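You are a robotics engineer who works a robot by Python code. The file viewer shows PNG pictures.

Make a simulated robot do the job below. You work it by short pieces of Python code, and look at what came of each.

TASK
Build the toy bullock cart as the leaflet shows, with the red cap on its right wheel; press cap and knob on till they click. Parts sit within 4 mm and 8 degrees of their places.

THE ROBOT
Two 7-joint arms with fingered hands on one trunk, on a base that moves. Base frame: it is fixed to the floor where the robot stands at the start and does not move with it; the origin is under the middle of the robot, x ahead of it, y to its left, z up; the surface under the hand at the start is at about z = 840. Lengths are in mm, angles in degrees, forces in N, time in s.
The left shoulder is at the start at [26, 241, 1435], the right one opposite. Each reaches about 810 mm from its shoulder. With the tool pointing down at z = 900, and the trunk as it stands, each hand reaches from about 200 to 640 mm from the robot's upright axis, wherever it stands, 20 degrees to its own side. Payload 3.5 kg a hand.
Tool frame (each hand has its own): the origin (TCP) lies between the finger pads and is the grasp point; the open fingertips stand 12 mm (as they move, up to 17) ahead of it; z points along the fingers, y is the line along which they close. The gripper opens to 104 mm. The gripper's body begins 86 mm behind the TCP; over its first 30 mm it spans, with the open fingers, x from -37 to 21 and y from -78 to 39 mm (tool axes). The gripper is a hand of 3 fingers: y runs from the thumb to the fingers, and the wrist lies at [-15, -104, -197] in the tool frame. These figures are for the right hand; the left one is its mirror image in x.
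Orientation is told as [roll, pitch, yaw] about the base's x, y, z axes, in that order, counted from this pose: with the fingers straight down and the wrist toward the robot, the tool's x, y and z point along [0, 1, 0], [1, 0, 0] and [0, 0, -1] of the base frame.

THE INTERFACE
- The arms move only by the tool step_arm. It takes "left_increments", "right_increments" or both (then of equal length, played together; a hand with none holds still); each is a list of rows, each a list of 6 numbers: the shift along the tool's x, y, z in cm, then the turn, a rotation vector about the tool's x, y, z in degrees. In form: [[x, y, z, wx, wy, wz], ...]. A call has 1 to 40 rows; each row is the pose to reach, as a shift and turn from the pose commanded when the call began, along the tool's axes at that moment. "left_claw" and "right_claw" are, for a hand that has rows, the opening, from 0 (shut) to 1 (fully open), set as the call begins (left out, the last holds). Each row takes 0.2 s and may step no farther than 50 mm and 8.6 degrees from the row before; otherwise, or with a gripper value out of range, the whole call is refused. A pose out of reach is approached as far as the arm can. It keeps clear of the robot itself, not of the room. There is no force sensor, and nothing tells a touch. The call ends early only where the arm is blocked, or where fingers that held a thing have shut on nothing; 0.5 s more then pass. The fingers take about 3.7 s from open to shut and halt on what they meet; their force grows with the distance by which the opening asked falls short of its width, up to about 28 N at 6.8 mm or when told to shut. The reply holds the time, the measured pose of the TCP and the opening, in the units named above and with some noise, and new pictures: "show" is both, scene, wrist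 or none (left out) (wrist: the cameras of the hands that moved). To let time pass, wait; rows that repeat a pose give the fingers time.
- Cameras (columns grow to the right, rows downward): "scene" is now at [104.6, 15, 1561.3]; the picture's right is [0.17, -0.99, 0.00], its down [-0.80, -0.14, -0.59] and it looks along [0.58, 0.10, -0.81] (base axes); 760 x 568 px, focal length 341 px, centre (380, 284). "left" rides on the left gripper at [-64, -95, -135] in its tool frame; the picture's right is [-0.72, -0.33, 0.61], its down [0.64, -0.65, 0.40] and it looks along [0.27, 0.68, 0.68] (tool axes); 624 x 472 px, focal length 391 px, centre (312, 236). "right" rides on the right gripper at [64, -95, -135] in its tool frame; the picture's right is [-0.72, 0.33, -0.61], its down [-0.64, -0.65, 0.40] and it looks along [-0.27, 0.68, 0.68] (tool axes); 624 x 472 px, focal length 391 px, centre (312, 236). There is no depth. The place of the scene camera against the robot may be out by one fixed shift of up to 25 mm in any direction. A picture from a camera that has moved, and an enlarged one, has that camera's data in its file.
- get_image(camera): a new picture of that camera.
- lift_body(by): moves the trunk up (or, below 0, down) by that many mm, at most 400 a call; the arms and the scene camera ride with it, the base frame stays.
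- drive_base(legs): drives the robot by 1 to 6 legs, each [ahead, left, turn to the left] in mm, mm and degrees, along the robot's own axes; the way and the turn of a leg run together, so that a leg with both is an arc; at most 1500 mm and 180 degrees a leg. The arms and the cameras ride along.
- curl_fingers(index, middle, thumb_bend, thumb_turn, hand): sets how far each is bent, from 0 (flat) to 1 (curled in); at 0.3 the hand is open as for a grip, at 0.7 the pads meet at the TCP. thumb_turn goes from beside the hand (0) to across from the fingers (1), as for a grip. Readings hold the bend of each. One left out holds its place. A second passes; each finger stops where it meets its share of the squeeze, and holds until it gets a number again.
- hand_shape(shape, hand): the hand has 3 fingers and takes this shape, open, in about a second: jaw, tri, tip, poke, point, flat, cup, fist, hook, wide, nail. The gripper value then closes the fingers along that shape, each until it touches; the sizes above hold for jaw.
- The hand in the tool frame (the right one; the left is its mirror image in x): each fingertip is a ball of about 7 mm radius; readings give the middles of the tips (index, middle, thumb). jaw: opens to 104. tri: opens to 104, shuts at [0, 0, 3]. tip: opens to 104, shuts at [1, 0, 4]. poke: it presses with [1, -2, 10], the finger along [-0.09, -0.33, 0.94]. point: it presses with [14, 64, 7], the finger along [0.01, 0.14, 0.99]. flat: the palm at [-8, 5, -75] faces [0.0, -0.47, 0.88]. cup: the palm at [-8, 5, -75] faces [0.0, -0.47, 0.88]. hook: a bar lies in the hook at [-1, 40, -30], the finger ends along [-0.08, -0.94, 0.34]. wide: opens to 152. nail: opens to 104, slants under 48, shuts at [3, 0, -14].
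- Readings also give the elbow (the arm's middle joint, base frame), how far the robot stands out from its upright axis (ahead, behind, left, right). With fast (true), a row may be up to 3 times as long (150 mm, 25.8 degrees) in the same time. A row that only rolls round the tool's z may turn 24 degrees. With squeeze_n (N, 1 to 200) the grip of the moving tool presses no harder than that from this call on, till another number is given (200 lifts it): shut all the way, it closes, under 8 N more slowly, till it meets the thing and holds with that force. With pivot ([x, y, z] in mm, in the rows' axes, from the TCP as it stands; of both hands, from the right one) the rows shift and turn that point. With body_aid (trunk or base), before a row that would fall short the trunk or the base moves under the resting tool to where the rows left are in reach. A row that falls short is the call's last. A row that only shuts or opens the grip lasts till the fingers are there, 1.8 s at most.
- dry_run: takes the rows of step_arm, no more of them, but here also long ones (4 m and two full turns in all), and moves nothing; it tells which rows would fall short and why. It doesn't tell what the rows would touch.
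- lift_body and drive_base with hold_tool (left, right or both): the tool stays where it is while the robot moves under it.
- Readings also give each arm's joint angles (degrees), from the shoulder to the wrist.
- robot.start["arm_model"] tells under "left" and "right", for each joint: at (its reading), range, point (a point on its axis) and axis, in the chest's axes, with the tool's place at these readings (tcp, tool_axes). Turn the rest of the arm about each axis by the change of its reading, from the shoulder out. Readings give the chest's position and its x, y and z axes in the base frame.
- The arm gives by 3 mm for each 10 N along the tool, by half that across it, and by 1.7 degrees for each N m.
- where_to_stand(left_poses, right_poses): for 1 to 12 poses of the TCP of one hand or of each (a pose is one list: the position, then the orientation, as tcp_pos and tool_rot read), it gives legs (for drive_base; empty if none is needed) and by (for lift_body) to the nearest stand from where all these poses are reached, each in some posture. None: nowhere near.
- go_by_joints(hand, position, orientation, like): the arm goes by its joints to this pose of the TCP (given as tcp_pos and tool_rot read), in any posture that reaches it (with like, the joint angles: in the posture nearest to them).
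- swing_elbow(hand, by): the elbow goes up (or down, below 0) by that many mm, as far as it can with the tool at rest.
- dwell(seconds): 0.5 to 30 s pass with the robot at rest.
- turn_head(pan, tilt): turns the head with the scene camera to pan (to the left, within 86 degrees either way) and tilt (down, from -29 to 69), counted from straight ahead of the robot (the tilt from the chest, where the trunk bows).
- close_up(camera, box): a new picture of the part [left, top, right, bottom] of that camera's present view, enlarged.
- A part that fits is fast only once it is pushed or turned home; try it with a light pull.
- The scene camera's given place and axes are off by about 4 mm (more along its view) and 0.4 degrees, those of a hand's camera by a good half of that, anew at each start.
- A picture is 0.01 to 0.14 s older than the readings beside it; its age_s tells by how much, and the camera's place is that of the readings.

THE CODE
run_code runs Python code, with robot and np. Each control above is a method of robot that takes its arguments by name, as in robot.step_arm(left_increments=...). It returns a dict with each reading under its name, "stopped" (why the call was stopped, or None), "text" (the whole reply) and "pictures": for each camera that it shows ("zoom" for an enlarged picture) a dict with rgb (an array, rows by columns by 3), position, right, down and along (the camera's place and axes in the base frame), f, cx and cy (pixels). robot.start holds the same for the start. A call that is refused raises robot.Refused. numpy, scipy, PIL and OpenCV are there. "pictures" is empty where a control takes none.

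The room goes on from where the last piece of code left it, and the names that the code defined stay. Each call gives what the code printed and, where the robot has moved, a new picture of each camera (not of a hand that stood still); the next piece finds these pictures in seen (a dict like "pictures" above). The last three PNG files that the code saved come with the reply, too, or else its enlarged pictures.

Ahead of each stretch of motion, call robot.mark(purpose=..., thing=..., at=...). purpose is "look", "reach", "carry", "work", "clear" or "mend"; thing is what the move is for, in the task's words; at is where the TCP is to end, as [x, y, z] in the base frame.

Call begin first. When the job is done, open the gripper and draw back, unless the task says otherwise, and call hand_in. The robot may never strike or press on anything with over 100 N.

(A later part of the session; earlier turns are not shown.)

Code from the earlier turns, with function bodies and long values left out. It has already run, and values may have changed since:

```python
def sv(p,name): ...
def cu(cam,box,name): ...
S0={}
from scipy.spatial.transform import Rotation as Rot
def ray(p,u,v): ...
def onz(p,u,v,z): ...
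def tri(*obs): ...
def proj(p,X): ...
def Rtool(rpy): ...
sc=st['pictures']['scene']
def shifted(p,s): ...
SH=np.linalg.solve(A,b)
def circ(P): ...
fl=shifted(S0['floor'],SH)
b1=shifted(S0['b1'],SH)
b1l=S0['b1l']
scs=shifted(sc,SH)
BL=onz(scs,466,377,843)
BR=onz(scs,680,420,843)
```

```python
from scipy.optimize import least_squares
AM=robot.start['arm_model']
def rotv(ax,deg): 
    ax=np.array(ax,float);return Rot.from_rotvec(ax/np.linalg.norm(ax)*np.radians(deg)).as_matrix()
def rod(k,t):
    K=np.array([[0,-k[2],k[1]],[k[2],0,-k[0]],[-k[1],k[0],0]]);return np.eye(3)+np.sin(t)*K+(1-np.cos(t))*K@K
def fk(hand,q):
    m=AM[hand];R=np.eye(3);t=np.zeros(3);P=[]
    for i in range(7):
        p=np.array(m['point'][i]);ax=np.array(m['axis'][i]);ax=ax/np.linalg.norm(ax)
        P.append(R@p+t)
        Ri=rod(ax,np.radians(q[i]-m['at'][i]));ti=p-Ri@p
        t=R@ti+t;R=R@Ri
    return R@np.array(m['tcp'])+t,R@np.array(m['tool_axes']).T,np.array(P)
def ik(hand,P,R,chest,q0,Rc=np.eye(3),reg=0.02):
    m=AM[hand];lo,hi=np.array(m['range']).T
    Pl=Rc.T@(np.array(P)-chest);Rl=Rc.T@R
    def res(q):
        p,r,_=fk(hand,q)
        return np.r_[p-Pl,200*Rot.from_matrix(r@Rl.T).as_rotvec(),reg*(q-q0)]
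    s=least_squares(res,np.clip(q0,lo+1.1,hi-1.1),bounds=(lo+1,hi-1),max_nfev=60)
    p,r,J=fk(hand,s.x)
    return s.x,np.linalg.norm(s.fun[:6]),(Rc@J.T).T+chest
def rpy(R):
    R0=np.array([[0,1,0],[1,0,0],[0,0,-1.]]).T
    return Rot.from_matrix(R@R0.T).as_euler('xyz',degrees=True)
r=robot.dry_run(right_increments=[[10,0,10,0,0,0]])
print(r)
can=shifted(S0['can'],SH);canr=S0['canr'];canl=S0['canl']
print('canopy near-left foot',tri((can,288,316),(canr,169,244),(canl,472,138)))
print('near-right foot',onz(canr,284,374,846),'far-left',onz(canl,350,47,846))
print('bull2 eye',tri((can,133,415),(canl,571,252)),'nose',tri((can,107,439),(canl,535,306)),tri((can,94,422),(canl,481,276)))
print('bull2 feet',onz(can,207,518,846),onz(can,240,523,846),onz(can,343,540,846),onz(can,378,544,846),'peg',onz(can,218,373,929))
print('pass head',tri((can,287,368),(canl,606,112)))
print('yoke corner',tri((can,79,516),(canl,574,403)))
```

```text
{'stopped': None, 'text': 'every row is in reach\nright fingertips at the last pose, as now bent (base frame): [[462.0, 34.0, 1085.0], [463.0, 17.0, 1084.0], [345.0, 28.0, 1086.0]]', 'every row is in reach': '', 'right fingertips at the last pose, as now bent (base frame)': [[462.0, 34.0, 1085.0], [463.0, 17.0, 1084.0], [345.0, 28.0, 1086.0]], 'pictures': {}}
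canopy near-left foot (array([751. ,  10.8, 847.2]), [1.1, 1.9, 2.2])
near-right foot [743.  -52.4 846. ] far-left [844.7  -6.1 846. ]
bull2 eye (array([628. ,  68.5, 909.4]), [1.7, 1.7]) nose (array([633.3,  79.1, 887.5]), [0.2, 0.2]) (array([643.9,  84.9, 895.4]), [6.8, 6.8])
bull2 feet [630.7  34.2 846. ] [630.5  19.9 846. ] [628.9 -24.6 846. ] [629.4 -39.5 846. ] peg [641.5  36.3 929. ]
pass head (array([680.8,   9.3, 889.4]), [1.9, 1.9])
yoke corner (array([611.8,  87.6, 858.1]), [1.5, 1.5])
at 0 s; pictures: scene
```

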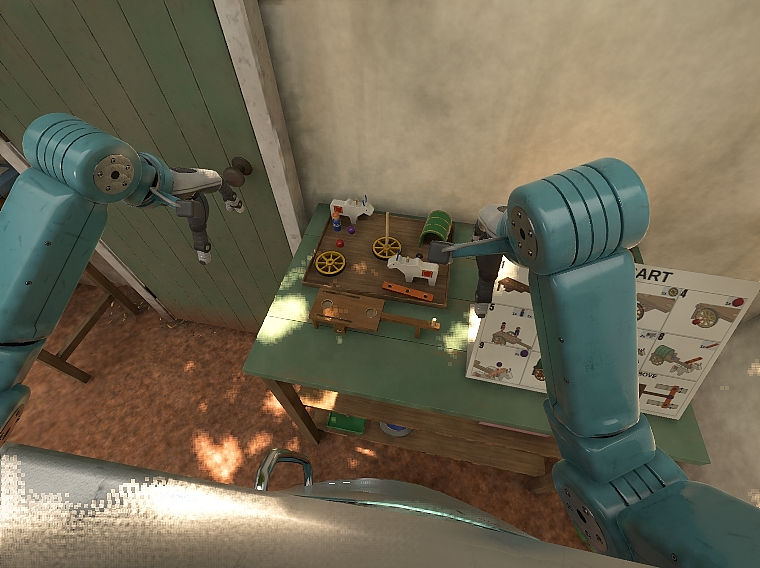

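```python
def U(v): v=np.array(v,float);return v/np.linalg.norm(v)
def Rzy(z,y):
    z=U(z);y=np.array(y,float);y=U(y-z*(y@z));return np.array([np.cross(y,z),y,z]).T
def hd(a): return np.array([np.cos(np.radians(a)),np.sin(np.radians(a)),0])
UP=np.array([0,0,1.])
def pose(P,R): return [float(x) for x in list(P)+list(rpy(R))]
def cs(a): return np.cos(np.radians(a)),np.sin(np.radians(a))
import warnings; warnings.filterwarnings('ignore')
def phase1(th,C,a=0):
    C=np.array(C,float);fw=hd(th);lf=hd(th+90)
    ca,sa=cs(a)
    L=[(C-93*lf,Rzy(lf*ca-UP*sa,-fw)),(C-56*lf,Rzy(lf*ca-UP*sa,-fw)),(np.array([726,230,856.]),Rtool([0,0,-15])),(np.array([726,99,895.]),Rzy(hd(-55)*cs(12)[0]-UP*cs(12)[1],hd(35)))]
    R=[(C+78*lf,Rzy(-UP*cs(15)[0]-lf*cs(15)[1],-fw)),(C+63*fw+25*UP,Rzy(-UP,lf))]
    return L,R
for th,C in [(-93,(490,160,883)),(-115,(490,200,883)),(-115,(490,260,883)),(-125,(490,230,883)),(-140,(485,200,883))]:
    L,R=phase1(th,C)
    r=robot.where_to_stand(left_poses=[pose(*p) for p in L],right_poses=[pose(*p) for p in R]);print(th,C,r['text'].replace('\n',' '))
    chest=np.array([65,80,1175.])
    for hand,ps in (('left',L),('right',R)):
        for P,Rr in ps:
            q,er,J=ik(hand,P,Rr,chest,np.array([20,30,0,90,0,0,0.]));print('  ',hand,q,round(er,1),'elbow',J[3],'wrist',J[5])
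```

```text
-93 (490, 160, 883) legs: [[150.0, -150.0, 0.0], [0.0, 0.0, 15.0]] by: -300.0
   left [-34.  -22.  -31.2 101.9  50.2  57.9  10.4] 0.0 elbow [-48.  193.7 934.1] wrist [194.7  70.9 867.9]
   left [-26.2 -22.  -30.   98.3  55.8  58.1   6.2] 0.0 elbow [-13.7 194.2 917.9] wrist [231.6  69.  867.9]
   left [ 56.7  -0.8 -12.   43.9  13.8 -63.1  -6.6] 0.0 elbow [ 352.5  310.4 1033.1] wrist [ 629.   271.6 1053.2]
   left [ 29.2 -18.1   4.6  63.1  30.  -17.6  33.8] 0.0 elbow [250.1 229.  938. ] wrist [528.  199.7 921.3]
   right [ 73.1 -20.3  -5.2  11.5  38.8 -82.3 -65. ] 5.6 elbow [ 363.2  -53.6 1120.4] wrist [ 620.2   45.3 1070.7]
   right [  20.4  -22.   -33.3  106.7  -29.6 -103.1   24.9] 0.0 elbow [202.8 -32.9 926.7] wrist [ 381.6   87.4 1105.2]
-115 (490, 200, 883) legs: [[150.0, 0.0, 0.0], [0.0, 0.0, 15.0]] by: -300.0
   left [-41.6 -13.6 -10.5 121.2  40.4  16.3  33.4] 0.0 elbow [-87.7 244.6 937.9] wrist [182.8 228.  868. ]
   left [-35.6 -18.9  -9.2 117.4  38.3  13.1  31.6] 0.0 elbow [-57.1 218.7 927.5] wrist [216.3 212.4 868. ]
   left [ 56.7  -0.8 -12.   43.9  13.8 -63.1  -6.6] 0.0 elbow [ 352.5  310.4 1033.1] wrist [ 629.   271.6 1053.2]
   left [ 29.2 -18.1   4.6  63.1  30.  -17.6  33.8] 0.0 elbow [250.1 229.  938. ] wrist [528.  199.7 921.3]
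   right [ 51.4 -15.1 -19.8  54.3  39.6 -84.3 -30.7] 0.0 elbow [ 327.5  -72.5 1016.1] wrist [ 576.    44.6 1069.5]
   right [  27.7  -22.   -47.9   95.5  -32.2 -114.    58.8] 9.8 elbow [228.5 -27.8 943.5] wrist [ 358.9  165.5 1098.2]
-115 (490, 260, 883) legs: [[150.0, 0.0, 0.0], [0.0, 0.0, 15.0]] by: -300.0
   left [-41.1  -8.3  -1.7 124.   43.2  11.3  39.9] 0.0 elbow [-89.6 276.3 931.3] wrist [182.8 288.  868. ]
   left [-34.7 -13.7  -1.  120.7  40.8   7.4  37.7] 0.0 elbow [-58.1 248.7 917.8] wrist [216.3 272.4 868. ]
   left [ 56.7  -0.8 -12.   43.9  13.8 -63.1  -6.6] 0.0 elbow [ 352.5  310.4 1033.1] wrist [ 629.   271.6 1053.2]
   left [ 29.2 -18.1   4.6  63.1  30.  -17.6  33.8] 0.0 elbow [250.1 229.  938. ] wrist [528.  199.7 921.3]
   right [ 59.1 -22.  -22.7  37.4  40.6 -74.4 -30.6] 0.0 elbow [ 335.1  -37.3 1056.4] wrist [ 575.9  104.6 1069.5]
   right [  46.   -22.   -61.9   79.    -6.2 -114.    82.1] 15.6 elbow [288.9 -24.  997.3] wrist [ 366.8  225.5 1097.1]
-125 (490, 230, 883) legs: [[75.0, 75.0, 0.0]] by: -300.0
   left [-38.8   1.6  -3.  123.6  45.2   7.5  44.5] 0.0 elbow [-81.8 327.5 922.1] wrist [192.3 310.9 868. ]
   left [-33.   -4.6  -3.3 120.6  42.6   3.3  41.8] 0.0 elbow [-54.4 294.8 907.2] wrist [222.7 289.7 868. ]
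   left [ 56.7  -0.8 -12.   43.9  13.8 -63.1  -6.6] 0.0 elbow [ 352.5  310.4 1033.1] wrist [ 629.   271.6 1053.2]
   left [ 29.2 -18.1   4.6  63.1  30.  -17.6  33.8] 0.0 elbow [250.1 229.  938. ] wrist [528.  199.7 921.3]
   right [ 46.8 -14.7 -24.9  63.2  35.4 -80.9 -16.3] 0.0 elbow [313.4 -72.4 996.5] wrist [ 547.7   62.  1069.5]
   right [  31.4  -22.   -54.1   89.3  -26.8 -114.    76. ] 34.8 elbow [240.6 -25.9 952.5] wrist [ 351.1  195.  1083.8]
-140 (485, 200, 883) legs: [[75.0, 75.0, 0.0]] by: -300.0
   left [-33.3  22.   -7.5 120.9  50.2   7.3  54. ] 0.0 elbow [-45.3 430.2 924.4] wrist [218.4 355.2 868. ]
   left [-28.1  14.3  -8.5 118.9  48.9   1.7  49.4] 0.0 elbow [-28.1 390.6 902.8] wrist [242.2 326.9 868. ]
   left [ 56.7  -0.8 -12.   43.9  13.8 -63.1  -6.6] 0.0 elbow [ 352.5  310.4 1033.1] wrist [ 629.   271.6 1053.2]
   left [ 29.2 -18.1   4.6  63.1  30.  -17.6  33.8] 0.0 elbow [250.1 229.  938. ] wrist [528.  199.7 921.3]
   right [ 37.5  -4.9 -30.4  86.1  31.2 -83.3   4.3] 0.0 elbow [ 287.  -120.3  952.8] wrist [ 497.3   22.8 1069.5]
   right [  20.7  -22.   -52.    96.5  -40.2 -114.    80.1] 59.6 elbow [197.5 -26.6 927.6] wrist [ 328.3  176.7 1068.5]
at 0 s; pictures: scene
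```

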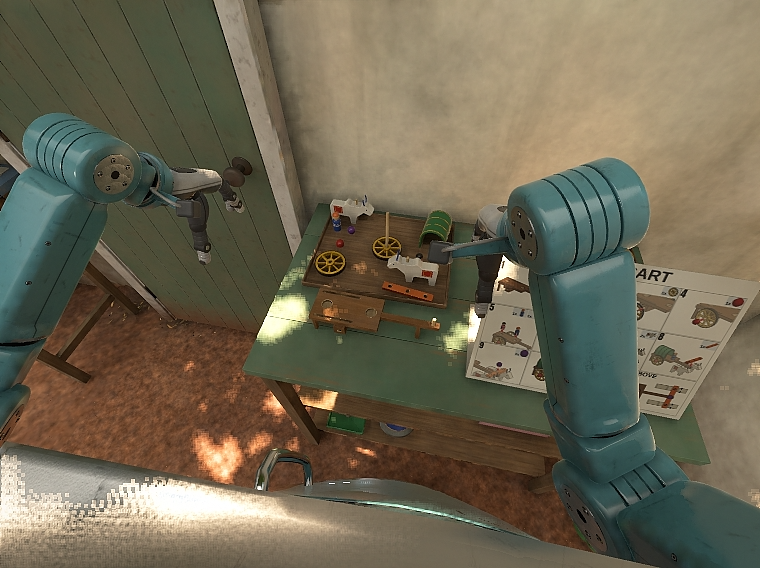

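```python
import time
t0=time.time()
for th in [-93,-115]:
  fw=hd(th);lf=hd(th+90);ca,sa=cs(12);Rr=Rzy(lf*ca-UP*sa,-fw)
  for x in [300,340,380]:
    out=[]
    for y in [80,130,180,230,280]:
        r=robot.where_to_stand(left_poses=[pose([x,y,883],Rr),[649,238,855,0,0,0]])
        w=np.array([x,y,883])+Rr@[15,-104,-197]
        out.append((tuple(int(v) for v in w[:2]),r['legs']==[],r['by']))
    print(th,x,out)
print(time.time()-t0)
```

```text
-93 300 [((99, -13), False, -100.0), ((99, 36), False, -100.0), ((99, 86), False, -200.0), ((99, 136), False, -100.0), ((99, 186), False, -200.0)]
-93 340 [((139, -13), False, -200.0), ((139, 36), False, -200.0), ((139, 86), False, -200.0), ((139, 136), False, -200.0), ((139, 186), False, -200.0)]
-93 380 [((179, -13), False, -200.0), ((179, 36), False, -200.0), ((179, 86), False, -200.0), ((179, 136), False, -200.0), ((179, 186), False, -200.0)]
-115 300 [((78, 68), False, -100.0), ((78, 118), False, -100.0), ((78, 168), False, -100.0), ((78, 218), False, -200.0), ((78, 268), False, -200.0)]
-115 340 [((118, 68), False, -200.0), ((118, 118), False, -100.0), ((118, 168), False, -200.0), ((118, 218), False, -200.0), ((118, 268), False, -200.0)]
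-115 380 [((158, 68), False, -200.0), ((158, 118), False, -200.0), ((158, 168), False, -200.0), ((158, 218), True, -300.0), ((158, 268), True, -300.0)]
11.75113582611084
at 0 s; pictures: scene
```

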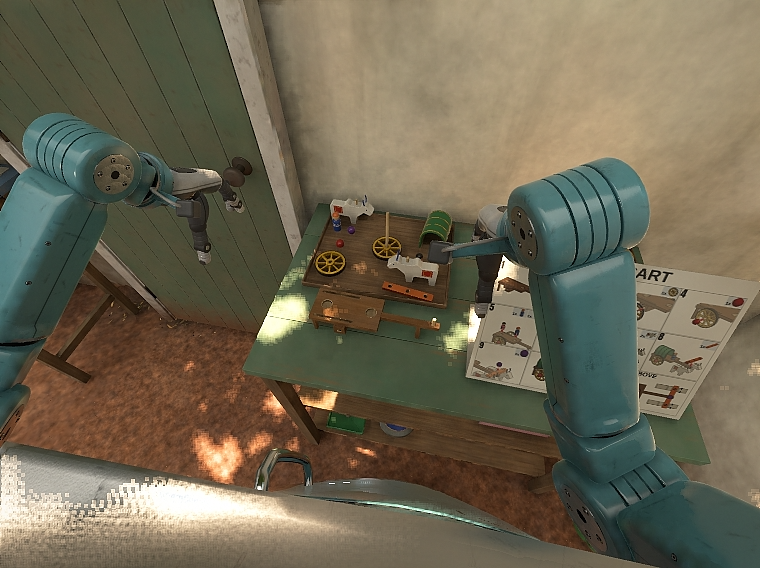

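```python
p=cu('scene',[220,420,347,515],'a.png')
rs=[robot.get_image(camera='scene') for i in range(4)]
print(rs[0]['text']);print(rs[0].keys())
for r in rs: print(r['pictures']['scene']['position'],r['pictures']['scene']['along']*1000,r.get('left_tcp_pos'),r.get('left_tool_rot'))
for i in range(4):
    r=robot.get_image(camera='left');print(r['pictures']['left']['position'],r['pictures']['left']['along']*1000)
```

```text
taken
dict_keys(['stopped', 'text', 'taken', 'pictures'])
[ 104.6   15.  1561.3] [ 580.4   99.7 -808.2] None None
[ 104.6   15.  1561.3] [ 580.4   99.7 -808.2] None None
[ 104.6   15.  1561.3] [ 580.4   99.7 -808.2] None None
[ 104.6   15.  1561.3] [ 580.4   99.7 -808.2] None None
[ 358.4  269.6 1290.5] [ 683.2  270.2 -678.4]
[ 358.4  269.6 1290.5] [ 683.2  270.2 -678.4]
[ 358.4  269.6 1290.5] [ 683.2  270.2 -678.4]
[ 358.4  269.6 1290.5] [ 683.2  270.2 -678.4]
at 0 s; pictures: a.png
```

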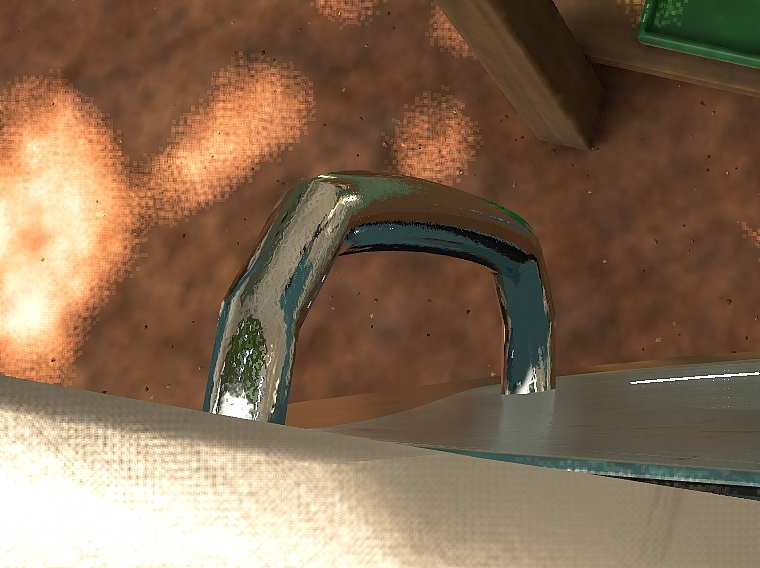

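```python
robot.mark(purpose='reach',thing='cart body',at=[488,97,908])
r=robot.drive_base(legs=[[72,100,0]])
print(r['text'])
S1={}
S1['scene']=r['pictures']['scene']
S1['a']=cu('scene',[330,200,510,380],'a.png')
S1['r']=robot.get_image(camera='right')['pictures']['right']
S1['l']=robot.get_image(camera='left')['pictures']['left']
```

```text
time_s: 1.9
left_tcp_pos: [524.3, 433.2, 1156.2]
left_tool_rot: [0.0, 0.0, 0.1]
left_finger_gap: 103.7
left_shape: jaw
left_bend: [0.3, 0.3, 0.3, 0.97]
left_fingertips: [[-6.8, 58.2, 3.3], [11.2, 58.4, 4.6], [0.2, -59.1, 2.5]]
left_joint angles: [16.4, 39.5, -4.1, 117.7, 34.3, -88.4, 20.2]
left_elbow: [189.3, 529.4, 1219.9]
right_tcp_pos: [476.4, 26.2, 1188.5]
right_tool_rot: [0.0, 0.0, 0.0]
right_finger_gap: 103.8
right_shape: jaw
right_bend: [0.3, 0.3, 0.3, 0.97]
right_fingertips: [[5.5, 58.1, 3.2], [-11.2, 59.2, 4.0], [-0.9, -59.1, 1.9]]
right_joint angles: [24.1, -3.7, -31.8, 125.4, -11.5, -115.1, 25.6]
right_elbow: [241.4, -106.2, 1171.1]
trunk travel left (down, up): [-530.0, 224.0]
robot x, y, heading: [67.7, 95.2, 0.2]
stands out: [527.0, 240.0, 504.0, 300.0]
chest position: [77.5, 97.4, 1435.9]
chest axes: [[0.9999, 0.0, -0.0152], [0.0, 1.0, 0.0005], [0.0152, -0.0005, 0.9999]]
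head pan, tilt: [9.7, 53.9]
at 2 s; pictures: scene, right, left, a.png
```

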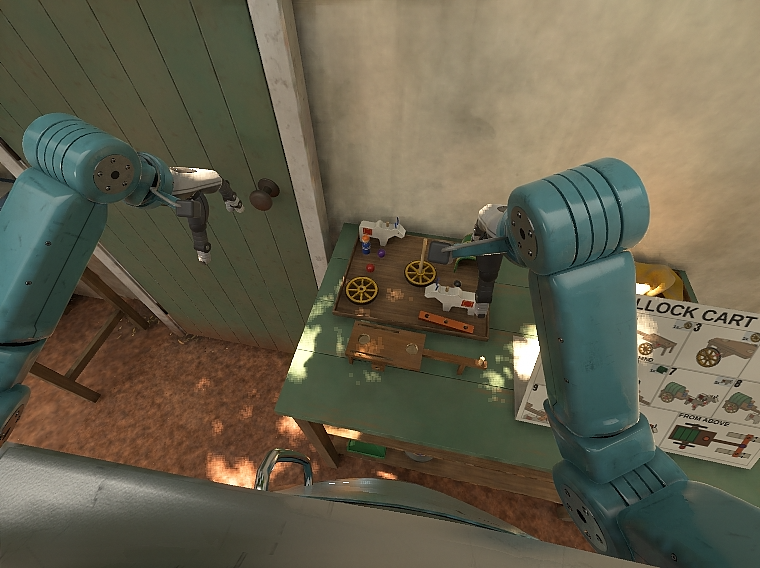

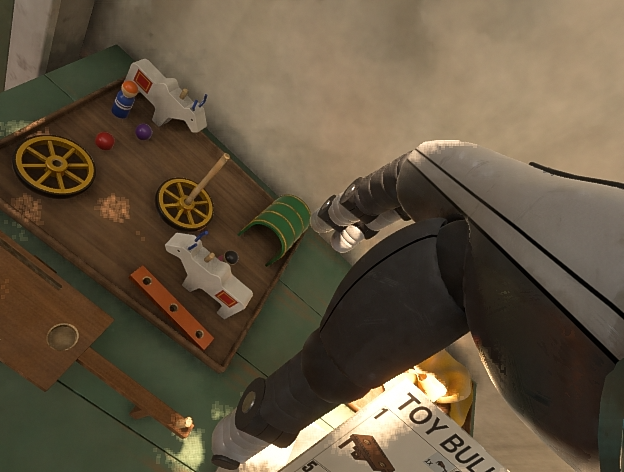

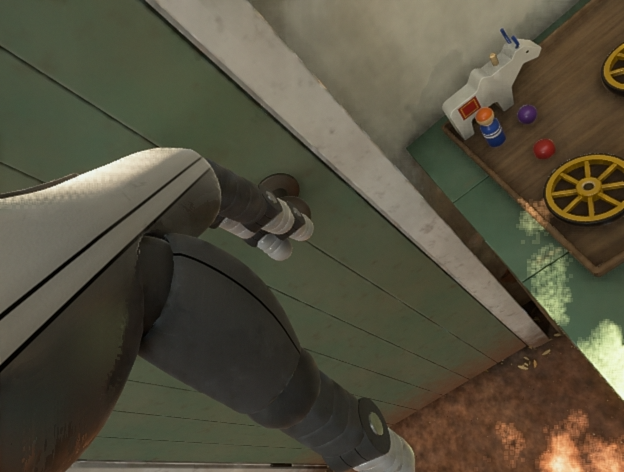

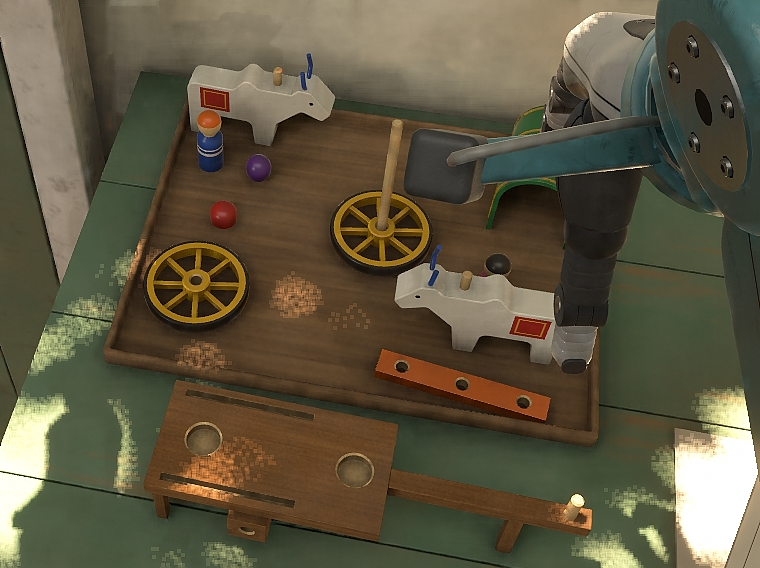

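```python
cu('scene',[630,300,760,398],'a.png');cu('scene',[635,370,760,470],'b.png');cu('right',[310,380,500,472],'c.png')
a1=shifted(S1['a'],SH)
for n,P in [('hub',[648.5,237.9,863.7]),('axtop',[726,99.2,984]),('rear seat',[494,199.7,906]),('front',[488.3,98,906])]:
    print(n,proj(a1,P),proj(S1['r'],P),proj(S1['l'],P))
print('door knob',tri((scs,233,177),(shifted(S1['scene'],SH),261,199)))
```

```text
hub [195.4 281.8] [ 54.8 165.6] [589.6 183.6]
axtop [397.9 125.8] [227.3 158.2] [644.4 -45. ]
rear seat [202.2 440.2] [-38.  267.2] [823.7 244.2]
front [353.5 471.8] [ 63.8 341.2] [1023.6  139.1]
door knob (array([ 751.4,  493.9, 1022.6]), [2.5, 2.5])
at 2 s; pictures: a.png, b.png, c.png
```

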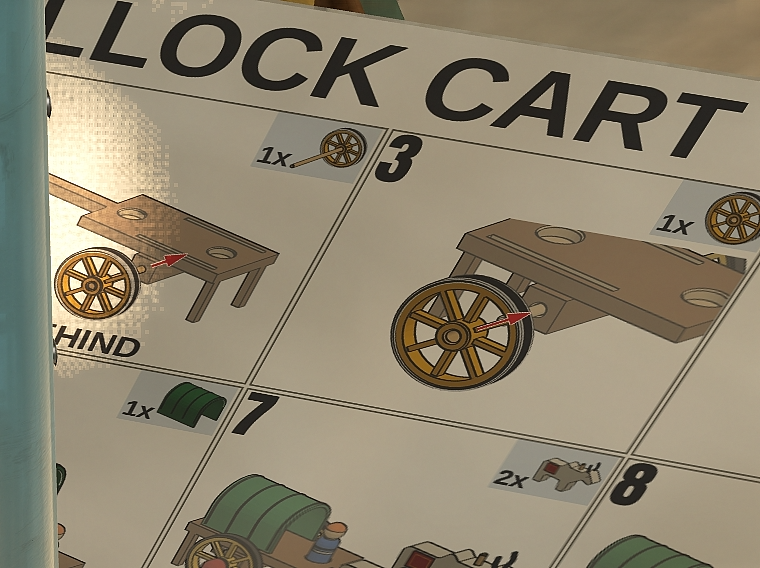

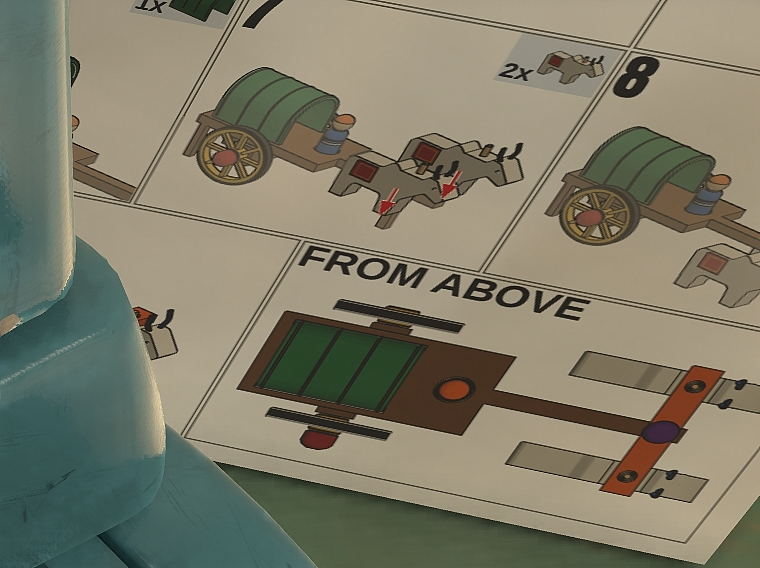

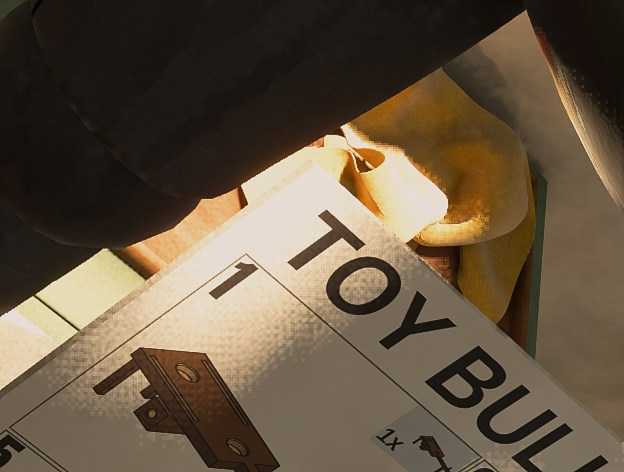

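```python
print('door knob',tri((S1['l'],285,208),(shifted(S1['scene'],SH),261,199)))
r=robot.lift_body(by=-265)
print(r['text'])
```

```text
door knob (array([ 730.2,  477.3, 1047.5]), [2.1, 2.1])
time_s: 5.7
left_tcp_pos: [525.3, 432.8, 891.5]
left_tool_rot: [0.0, -0.1, 0.1]
left_finger_gap: 103.7
left_shape: jaw
left_bend: [0.3, 0.3, 0.3, 0.97]
left_fingertips: [[-6.8, 58.2, 3.3], [11.2, 58.4, 4.6], [0.2, -59.1, 2.5]]
left_joint angles: [13.8, 46.9, 0.3, 128.9, 38.3, -87.1, 27.2]
left_elbow: [196.4, 558.3, 962.8]
right_tcp_pos: [485.6, 27.9, 883.8]
right_tool_rot: [-0.2, 6.0, 0.2]
right_finger_gap: 103.8
right_shape: jaw
right_bend: [0.3, 0.3, 0.3, 0.97]
right_fingertips: [[5.5, 58.1, 3.2], [-11.2, 59.2, 4.0], [-0.9, -59.1, 1.9]]
right_joint angles: [22.1, -8.6, -30.0, 128.2, -17.9, -115.4, 19.0]
right_elbow: [243.6, -83.1, 885.1]
trunk travel left (down, up): [-265.0, 489.0]
robot x, y, heading: [67.9, 95.4, 0.2]
stands out: [528.0, 240.0, 537.0, 300.0]
chest position: [130.0, 98.9, 1171.0]
chest axes: [[0.9875, 0.0, -0.1576], [0.0, 1.0, 0.0], [0.1576, 0.0, 0.9875]]
head pan, tilt: [9.7, 53.9]
the right hand was carried 10.0 mm aside
at 6 s; pictures: scene, right, left
```

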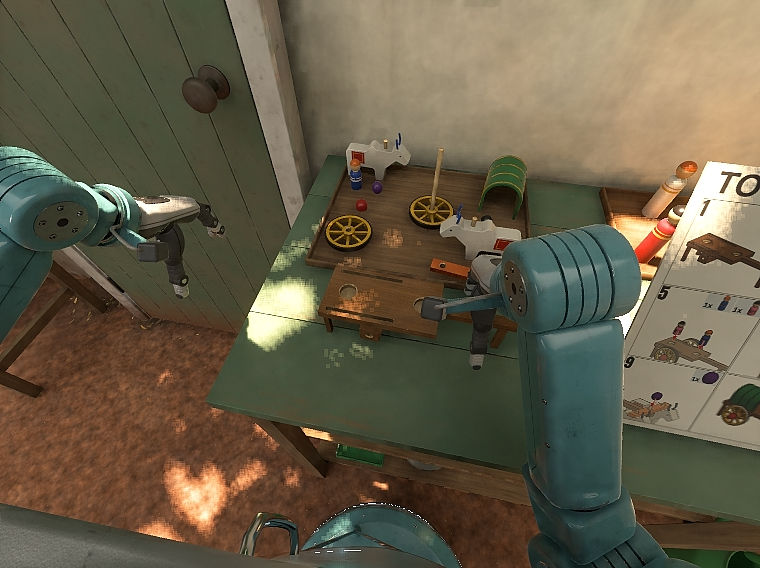

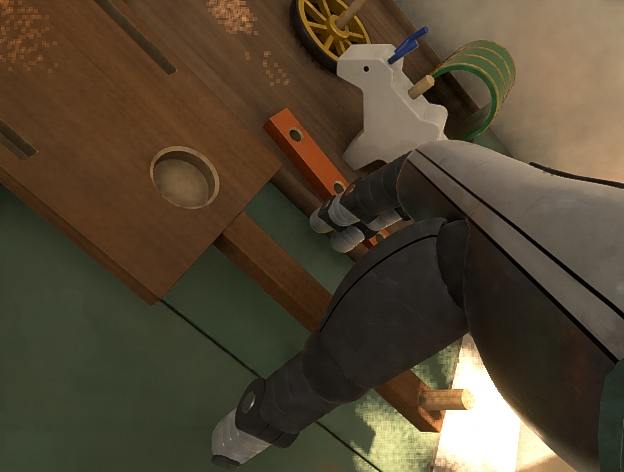

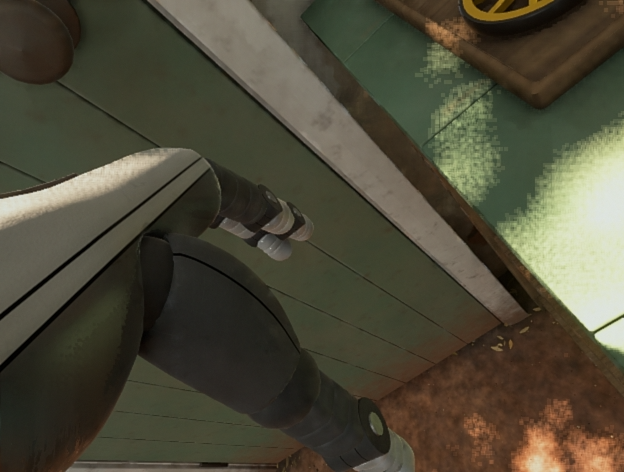

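```python
last=r
for hnd,mx in (('left',-64),('right',64)):
    for rr,pp in ((robot.start,robot.start['pictures'][hnd]),(last,seen[hnd])):
        R=Rtool(rr[hnd+'_tool_rot']);P=np.array(rr[hnd+'_tcp_pos'])
        print(hnd,R.T@(pp['position']-P),R.T@pp['along']*1000,R.T@pp['right']*1000)
S2={k:seen[k] for k in seen}
print(S2['scene']['position'])
S2['cart']=cu('scene',[310,250,460,360],'a.png')
S2['tray']=cu('scene',[305,125,485,260],'b.png')
S2['rc']=cu('right',[0,0,420,318],'c.png')
```

```text
left [ -65.6  -94.3 -134.6] [269.  683.7 678.4] [-719.3 -325.8  613.6]
left [ -62.3  -93.  -134.2] [267.6 684.7 677.9] [-718.7 -326.8  613.7]
right [  64.3  -94.9 -134.8] [-269.7  683.1  678.7] [-718.1  326.9 -614.4]
right [  65.   -94.8 -136.9] [-267.4  683.5  679.2] [-721.7  325.  -611.1]
[ 243.7  114.2 1293.5]
at 6 s; pictures: a.png, b.png, c.png
```

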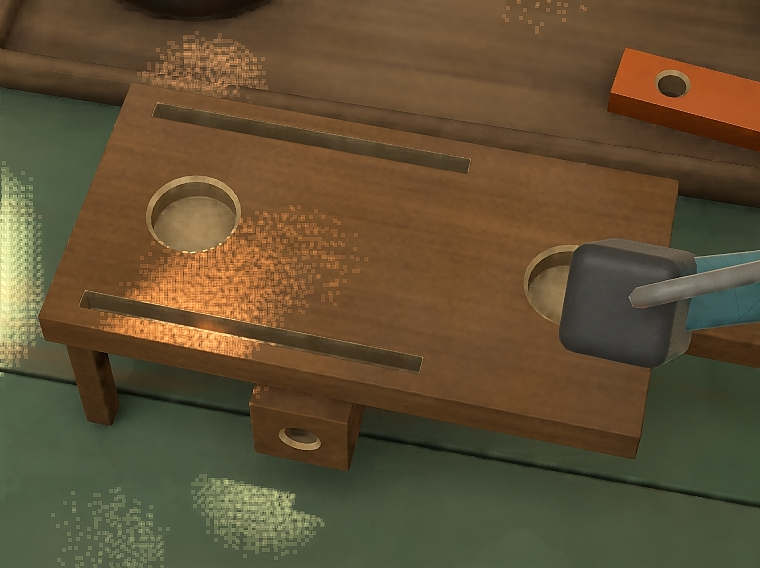

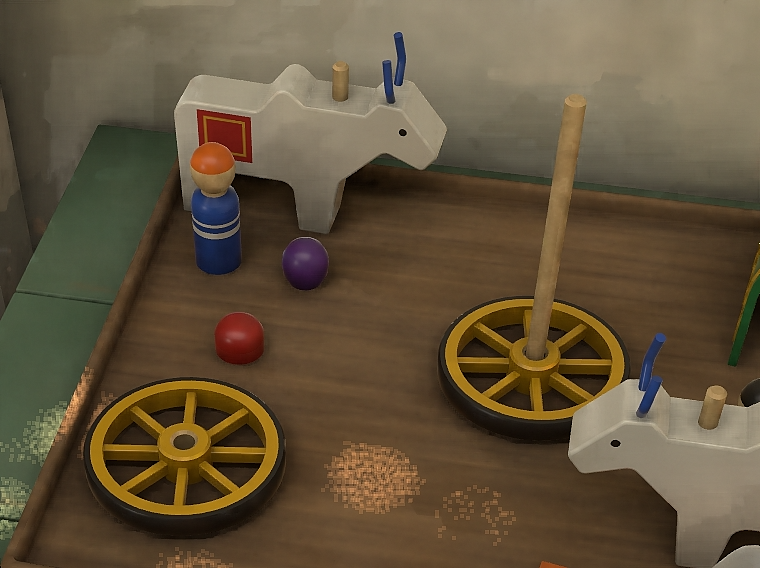

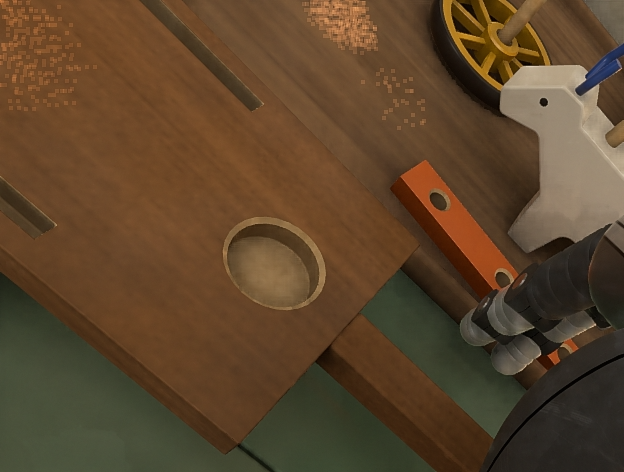

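```python
S2['rt']=cu('right',[170,180,560,472],'a.png')
S2['lt']=cu('left',[200,180,590,472],'b.png')
S2['tray2']=cu('scene',[405,135,555,250],'c.png')
for hnd,k in (('right','rt'),('left','lt')):
    R=Rtool(last[hnd+'_tool_rot']);P=np.array(last[hnd+'_tcp_pos'])
    print([proj(S2[k],P+R@np.array(t)) for t in last[hnd+'_fingertips']])
```

```text
[array([247.6,  79.9]), array([280.8, 109.3]), array([109.4, 439.5])]
[array([164.5,  73. ]), array([129.8, 108. ]), array([310.7, 440.6])]
at 6 s; pictures: a.png, b.png, c.png
```

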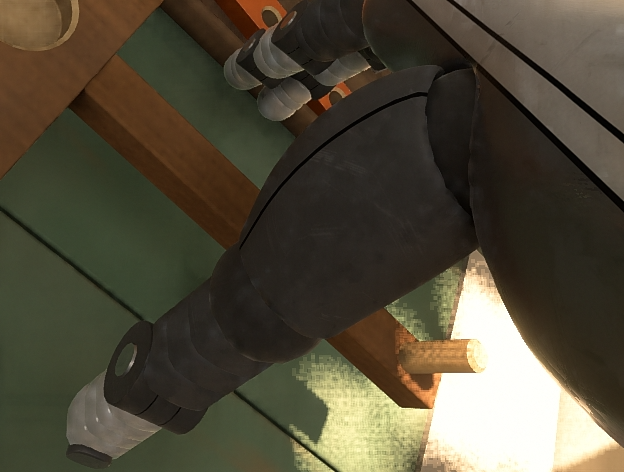

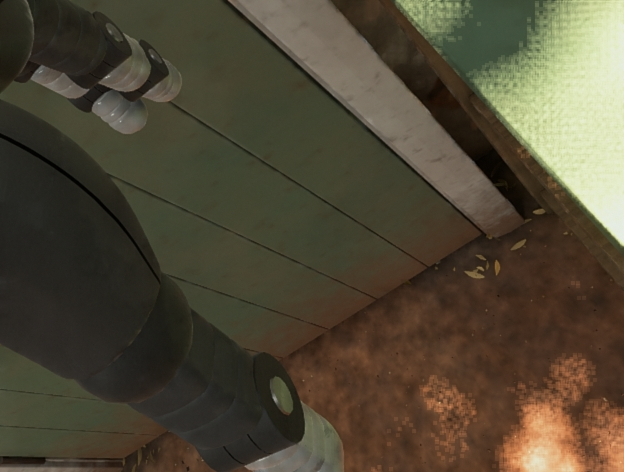

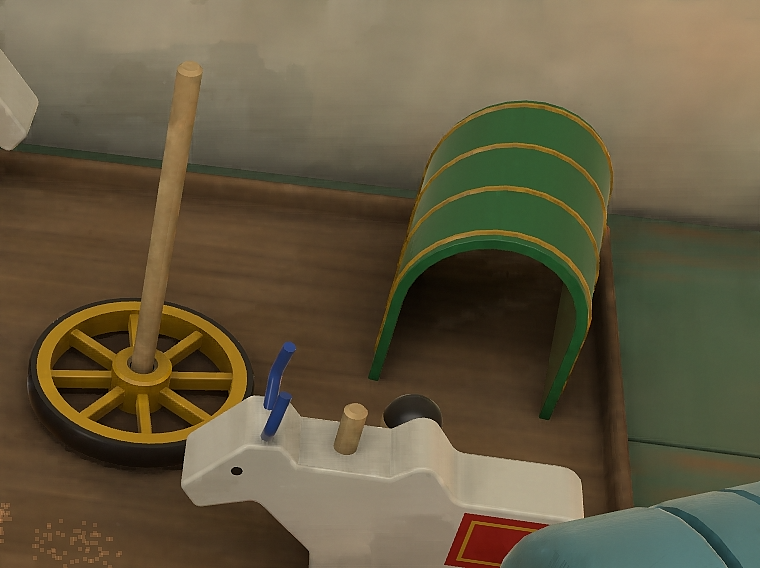

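```python
OBS=[]  # (cam,pic,name,u,v,sig_px)
def add(cam,p,sig=1.5,**kw):
    for k,v in kw.items(): OBS.append((cam,p,k,v[0],v[1],sig))
add('scene',S0['cart'],dRL=(155,96),dFL=(644,188),dFR=(585,418),dRR=(66,312),seatR=(206,219),seatF=(539,285),slLr=(176,115),slRr=(105,290),slLf=(458,168),slRf=(401,348),hole=(297,421),footRR=(115,405),yk1=(684,83),dFRb=(584,436))
add('scene',S2['cart'],dRL=(131,84),dFL=(679,180),dFR=(639,437),dRR=(39,316),seatR=(193,214),slLr=(156,102),slRr=(86,291),slLf=(471,158),slRf=(423,357),hole=(299,439),footRR=(86,421),yk1=(672,83),dFRb=(635,459))
add('right',S2['rc'],dFL=(420,243),dFR=(234,450),seatF=(274,263),slLf=(264,104),slRf=(57,226),yk1=(440,199),yk2=(504,278),eye2=(543,102),axb=(503,39))
add('right',S0['f'],dFL=(181,181),seatF=(65,194),yk1=(265,140),yk2=(323,201),yk3=(379,259),ppeg=(334,385))
add('right',S2['rt'],3,ppeg=(476,356))
add('scene',S0['pole'],yk1=(154,122),yk2=(286,159),yk3=(422,197),ppeg=(489,374))
add('left',S0['h'],dRL=(376,199),seatR=(549,237),slLr=(410,195),slRr=(557,351),footRR=(570,426),hub=(190,73))
add('scene',S0['w2'],hub=(288,345),cap=(381,175),knob=(488,48))
add('scene',S0['w1'],axt=(311,74),axb=(303,394),eye1=(109,50),peg2=(502,495))
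add('left',S0['w2l'],hub=(277,279),cap=(150,112))
add('right',S0['e'],axt=(397,146),axb=(328,263),cap=(164,133),knob=(244,127),hub=(64,158),eye2=(302,330),eye1=(339,102),peg1=(324,42))
add('left',S0['canl'],axt=(242,70),axb=(324,288),eye2=(571,252),eye1=(47,261),knob=(60,416),canL=(472,138))
add('left',S0['b1l'],peg1=(274,114),eye1=(379,104),knob=(396,294),head1=(255,304))
add('scene',S0['b1'],peg1=(392,141),eye1=(488,240),knob=(346,427),head1=(199,292))
add('scene',S2['tray'],peg1=(340,66),eye1=(403,132),knob=(306,263),head1=(213,168),cap=(239,338),hub=(183,440),axt=(575,100),axb=(535,354),eye2=(615,443),peg2=(717,391))
add('scene',S2['tray2'],axt=(189,68),axb=(142,367),eye2=(236,471),peg2=(355,410),canL=(373,379),canR=(545,419))
add('right',S0['canr'],canL=(169,244),canR=(284,374))
add('scene',S1['a'],hub=(196,280),axt=(397,123),seatR=(203,439),seatF=(354,470),hole=(246,530),ppeg=(577,500),yk1=(402,366),yk2=(461,384),yk3=(523,402),dRL=(177,380),dFL=(398,425),cap=(223,215),knob=(258,168),eye1=(311,103),eye2=(417,296))
# known points (fingertips): (cam,pic,world,u,v,sig_mm,own)
KN=[]
def tipsW(rr,hnd):
    R=Rtool(rr[hnd+'_tool_rot']);P=np.array(rr[hnd+'_tcp_pos']);return [P+R@np.array(t) for t in rr[hnd+'_fingertips']]
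tl=tipsW(robot.start,'left');trr=tipsW(robot.start,'right')
KN+=[('scene',S0['lh'],tl[0],508,150,2.5),('scene',S0['lh'],tl[1],447,146,2.5),('scene',S0['lh'],tl[2],287,474,2.5),('scene',S0['b'],trr[2],205,258,2.5)]
def camR(p): return np.array([p['right'],p['down'],p['along']],float).T
def gkey(cam,p): return (cam,)+tuple(np.round(p['position'],1))
CAL={'scene':np.zeros(9),'left':np.zeros(9),'right':np.zeros(9)};GN={}
def cal(cam,p,C=None,g=None):
    C=CAL[cam] if C is None else C
    g=GN.get(gkey(cam,p),np.zeros(6)) if g is None else g
    R=camR(p);o=np.array(p['position'],float)+R@C[:3]+C[6:9]+g[:3]
    R=R@Rot.from_rotvec(np.radians(C[3:6]+g[3:6])).as_matrix()
    q=dict(p);q['position']=o;q['right'],q['down'],q['along']=R.T;return q
def bundle(verbose=True):
    global XP
    names=sorted({o[2] for o in OBS});groups=sorted({gkey(o[0],o[1]) for o in OBS+KN})
    x0=[]
    for n in names: x0+=list(tri(*[(cal(o[0],o[1]),o[3],o[4]) for o in OBS if o[2]==n])[0])
    cams=['scene','left','right'];nn=3*len(names)
    x0=np.r_[x0,np.concatenate([CAL[c] for c in cams]),np.zeros(6*len(groups))]
    pri=np.r_[[3,3,5,.3,.3,.3,12,12,12],[1.7,1.7,2.5,.18,.18,.18,.01,.01,.01]*2,[.5,.5,.5,.06,.06,.06]*len(groups)]
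    def res(x):
        C={c:x[nn+9*i:nn+9*i+9] for i,c in enumerate(cams)};G={k:x[nn+27+6*i:nn+33+6*i] for i,k in enumerate(groups)}
        cache={};out=[]
        def cp(c,p):
            if id(p) not in cache: cache[id(p)]=cal(c,p,C[c],G[gkey(c,p)])
            return cache[id(p)]
        for c,p,n,u,v,s in OBS:
            i=names.index(n);out+=list((proj(cp(c,p),x[3*i:3*i+3])-[u,v])/s)
        for c,p,w,u,v,s in KN:
            o,d=ray(cp(c,p),u,v);e_=w-o;out+=list((e_-d*(e_@d))/s)
        return np.r_[out,x[nn:]/pri]
    s=least_squares(res,x0,loss='soft_l1',f_scale=1.5)
    x=s.x
    for i,c in enumerate(cams): CAL[c]=x[nn+9*i:nn+9*i+9]
    for i,k in enumerate(groups): GN[k]=x[nn+27+6*i:nn+33+6*i]
    XP={n:x[3*i:3*i+3] for i,n in enumerate(names)}
    if verbose:
        print('rms',np.sqrt(np.mean(s.fun[:2*len(OBS)]**2)))
        for c in cams: print(c,np.round(CAL[c],2).tolist())
        for k in groups: print(k,np.round(GN[k],2).tolist())
        for i,o in enumerate(OBS):
            if np.abs(s.fun[2*i:2*i+2]).max()>2.2: print('out',o[0],o[2:5],s.fun[2*i:2*i+2]*o[5])
bundle()
for n in XP: print(n,XP[n])
```

```text
rms 0.3618365591493321
scene [-0.18, 0.46, 0.8, 0.2, 0.29, 0.31, -3.66, 2.24, -8.92]
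left [-1.52, -1.12, 2.77, -0.02, -0.11, -0.08, 0.0, 0.0, 0.0]
right [2.14, 0.5, -0.85, 0.02, -0.28, 0.03, 0.0, -0.0, 0.0]
('left', np.float64(358.4), np.float64(269.6), np.float64(1290.5)) [0.16, 0.05, 0.04, -0.0, -0.01, -0.01]
('right', np.float64(308.8), np.float64(-7.5), np.float64(1323.0)) [-0.11, 0.28, 0.05, 0.03, -0.03, 0.01]
('right', np.float64(405.4), np.float64(93.1), np.float64(1029.6)) [0.11, -0.44, 0.03, -0.03, 0.01, -0.0]
('scene', np.float64(104.6), np.float64(15.0), np.float64(1561.3)) [0.06, -0.09, 0.01, 0.01, 0.01, 0.0]
('scene', np.float64(177.0), np.float64(113.3), np.float64(1561.4)) [0.03, -0.04, 0.02, 0.0, 0.01, -0.0]
('scene', np.float64(243.7), np.float64(114.2), np.float64(1293.5)) [-0.1, 0.14, -0.04, -0.01, -0.02, 0.01]
axb [731.1 100.8 859.3]
axt [730.1 100.8 981.7]
canL [755.8  12.  843.6]
canR [742.5 -50.8 845.3]
cap [728.5 232.2 851.6]
dFL [526.4  75.  906.5]
dFR [445.4  80.3 908.9]
dFRb [446.3  79.9 896.5]
dRL [536.8 229.3 904.4]
dRR [459.5 235.3 901.6]
eye1 [813.4 171.8 906.9]
eye2 [632.6  69.8 906.4]
footRR [463.4 231.6 839.3]
head1 [789.  254.2 895.9]
hole [446.8 165.3 879.5]
hub [653.3 240.1 860.6]
knob [781.6 211.  855. ]
peg1 [827.9 202.6 927.1]
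peg2 [643.1  37.5 927.4]
ppeg [480.2 -37.2 928. ]
seatF [489.5 100.6 904.1]
seatR [495.2 202.3 904.9]
slLf [525.5 131.2 905.3]
slLr [531.  220.9 904.8]
slRf [462.5 135.7 903.5]
slRr [467.1 224.8 904.4]
yk1 [604.   73.2 854.9]
yk2 [596.9  28.1 853.6]
yk3 [589.3 -17.6 853. ]
at 6 s; pictures: none, as the robot has not moved
```

```python
def cartmodel(v):
    a,b,w,h,sr,sf,s0,s1,so,si,hw,hz,px,pz,t=v
    return dict(dRL=[-a,w,h],dRR=[-a,-w,h],dFL=[b,w,h],dFR=[b,-w,h],dFRb=[b,-w,h-t],seatR=[sr,0,h],seatF=[sf,0,h],slLr=[s0,so,h],slLf=[s1,so,h],slRr=[s0,-si,h],slRf=[s1,-si,h],hole=[0,-hw,hz],ppeg=[px,0,pz])
def res(x):
    m=cartmodel(x[3:]);R=rotv(UP,x[2]);out=[]
    for c_,p,n,u,v,s in OBS:
        if n in m: out+=list((proj(cal(c_,p),R@m[n]+[x[0],x[1],840])-[u,v])/s)
    return np.array(out)
s=least_squares(res,[493,162,-93,69,85,40,65,-40,62,-60,30,35,29,47,42,200,88,11],loss='soft_l1')
print(np.round(s.x,2).tolist(),np.sqrt(np.mean(s.fun**2)))
CM={k:np.array(v) for k,v in cartmodel(s.x[3:]).items()};CART0=s.x[:3].copy()
def tocart(P,cp=CART0): return rotv(UP,cp[2]).T@(np.array(P)-[cp[0],cp[1],840])
def onplane(p,u,v,P0,n):
    o,d=ray(p,u,v);return o+d*((np.array(P0)-o)@n)/(d@n)
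c2=cal('scene',S2['cart']);lf0=hd(CART0[2]+90);C0=np.array([CART0[0],CART0[1],840])
for hw in (45,46,47):
  print(hw,[tocart(onplane(c2,*uv,C0-hw*lf0,lf0)) for uv in [(299,439),(278,436),(321,442),(255,455),(348,470),(250,396),(349,410)]])
print('deck side',[tocart(onplane(c2,*uv,C0+CM['dRR'][1]*lf0,lf0)) for uv in [(39,316),(44,338),(639,437),(635,459)]])
print('slot',[tocart(onz(c2,*uv,840+CM['dRR'][2])) for uv in [(86,291),(79,307),(423,357),(420,373),(156,102),(151,116),(471,158),(469,173)]])
print('seat',[tocart(onz(c2,*uv,840+CM['dRR'][2])) for uv in [(146,216),(241,212)]],[tocart(onz(c2,*uv,839+CM['dRR'][2])) for uv in [(151,218),(236,215)]])
print('feet',[tocart(onz(c2,*uv,840)) for uv in [(86,421),(111,426)]])
p2=cal('scene',S0['pole'])
print('pole',[tocart(onz(p2,*uv,840+CM['dRR'][2])) for uv in [(531,404),(525,447),(91,320),(82,360),(482,417)]],[tocart(onz(p2,*uv,840)) for uv in [(341,517),(369,522)]])
sc2=cal('scene',S2['scene'])
print('door knob',tri((cal('left',S1['l']),285,208),(cal('scene',S1['scene']),261,199),(sc2,199,95),(cal('left',S2['left']),25,25)))
print('leaflet TL',tri((sc2,706,161),(cal('right',S1['r']),413,368)),'BL',onz(cal('scene',S1['scene']),514,421,840),'base TL',onz(cal('scene',S1['a']),675,429,840))
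print('table',onz(sc2,208,403,840),onz(sc2,525,470,840),onz(sc2,329,155,840))
print('tray corner top',tri((cal('left',S2['left']),541,88),(cal('scene',S0['cart']),22,48)),'bottom',tri((cal('left',S2['left']),540,108),(cal('scene',S0['cart']),20,80)))
for z in (855,858,861): print([onz(cal('scene',S1['a']),*uv,z) for uv in [(110,351),(596,434),(186,100)]])
```

```text
[492.6, 162.45, -93.52, 69.32, 85.11, 39.88, 65.13, -39.9, 62.07, -60.62, 29.02, 34.72, 29.4, 45.93, 39.6, 200.09, 87.9, 10.88] 0.6391094964109583
45 [array([ -0.2, -45. ,  37.7]), array([ -5.9, -45. ,  36.9]), array([  5.8, -45. ,  38.5]), array([-12.8, -45. ,  23.1]), array([ 13. , -45. ,  25.7]), array([-12.6, -45. ,  55.7]), array([ 13.3, -45. ,  58.9])]
46 [array([  0.1, -46. ,  39.7]), array([ -5.6, -46. ,  38.9]), array([  6. , -46. ,  40.5]), array([-12.4, -46. ,  25.2]), array([ 13.2, -46. ,  27.7]), array([-12.2, -46. ,  57.6]), array([ 13.5, -46. ,  60.8])]
47 [array([  0.4, -47. ,  41.6]), array([ -5.2, -47. ,  40.9]), array([  6.3, -47. ,  42.5]), array([-12.1, -47. ,  27.2]), array([ 13.4, -47. ,  29.7]), array([-11.8, -47. ,  59.5]), array([ 13.8, -47. ,  62.7])]
deck side [array([-69.2, -39.9,  65.8]), array([-69.6, -39.9,  54.8]), array([ 84.9, -39.9,  65.3]), array([ 85.4, -39.9,  53.9])]
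slot [array([-60.1, -29.6,  65.1]), array([-60.4, -34.6,  65.1]), array([ 28.9, -29.4,  65.1]), array([ 29.1, -34.1,  65.1]), array([-60.5,  34.6,  65.1]), array([-60.5,  29.5,  65.1]), array([29.2, 35. , 65.1]), array([29.6, 29.9, 65.1])]
seat [array([-51.9,  -3.4,  65.1]), array([-27.5,   3.5,  65.1])] [array([-50.7,  -3.1,  64.1]), array([-28.8,   3. ,  64.1])]
feet [array([-67.1, -34.1,   0. ]), array([-59.6, -34. ,   0. ])]
pole [array([214.2,   6.9,  65.1]), array([214.3,  -7.4,  65.1]), array([85.4,  6.3, 65.1]), array([85.8, -7.5, 65.1]), array([201.1,  -0.4,  65.1])] [array([166.9,  -6.3,   0. ]), array([175.5,  -6.1,   0. ])]
door knob (array([ 755.3,  490.3, 1025.2]), [5.9, 3.1, 5.7, 4.9])
leaflet TL (array([ 576.2, -146.1, 1089.5]), [0.5, 0.5]) BL [ 397.7 -119.4  840. ] base TL [ 591.9 -131.   840. ]
table [338.4 356.3 840. ] [326.1 -38.6 840. ] [894.7 339.2 840. ]
tray corner top (array([581.7, 294.9, 853.5]), [1.3, 1.3]) bottom (array([580.6, 297.8, 839.7]), [0.8, 0.8])
[array([581.2, 292.6, 855. ]), array([569.8, -69.4, 855. ]), array([851.6, 288.6, 855. ])]
[array([579.5, 291.8, 858. ]), array([568.1, -68.6, 858. ]), array([848.7, 287.8, 858. ])]
[array([577.7, 291. , 861. ]), array([566.4, -67.8, 861. ]), array([845.7, 287.1, 861. ])]
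at 6 s; pictures: none, as the robot has not moved
```

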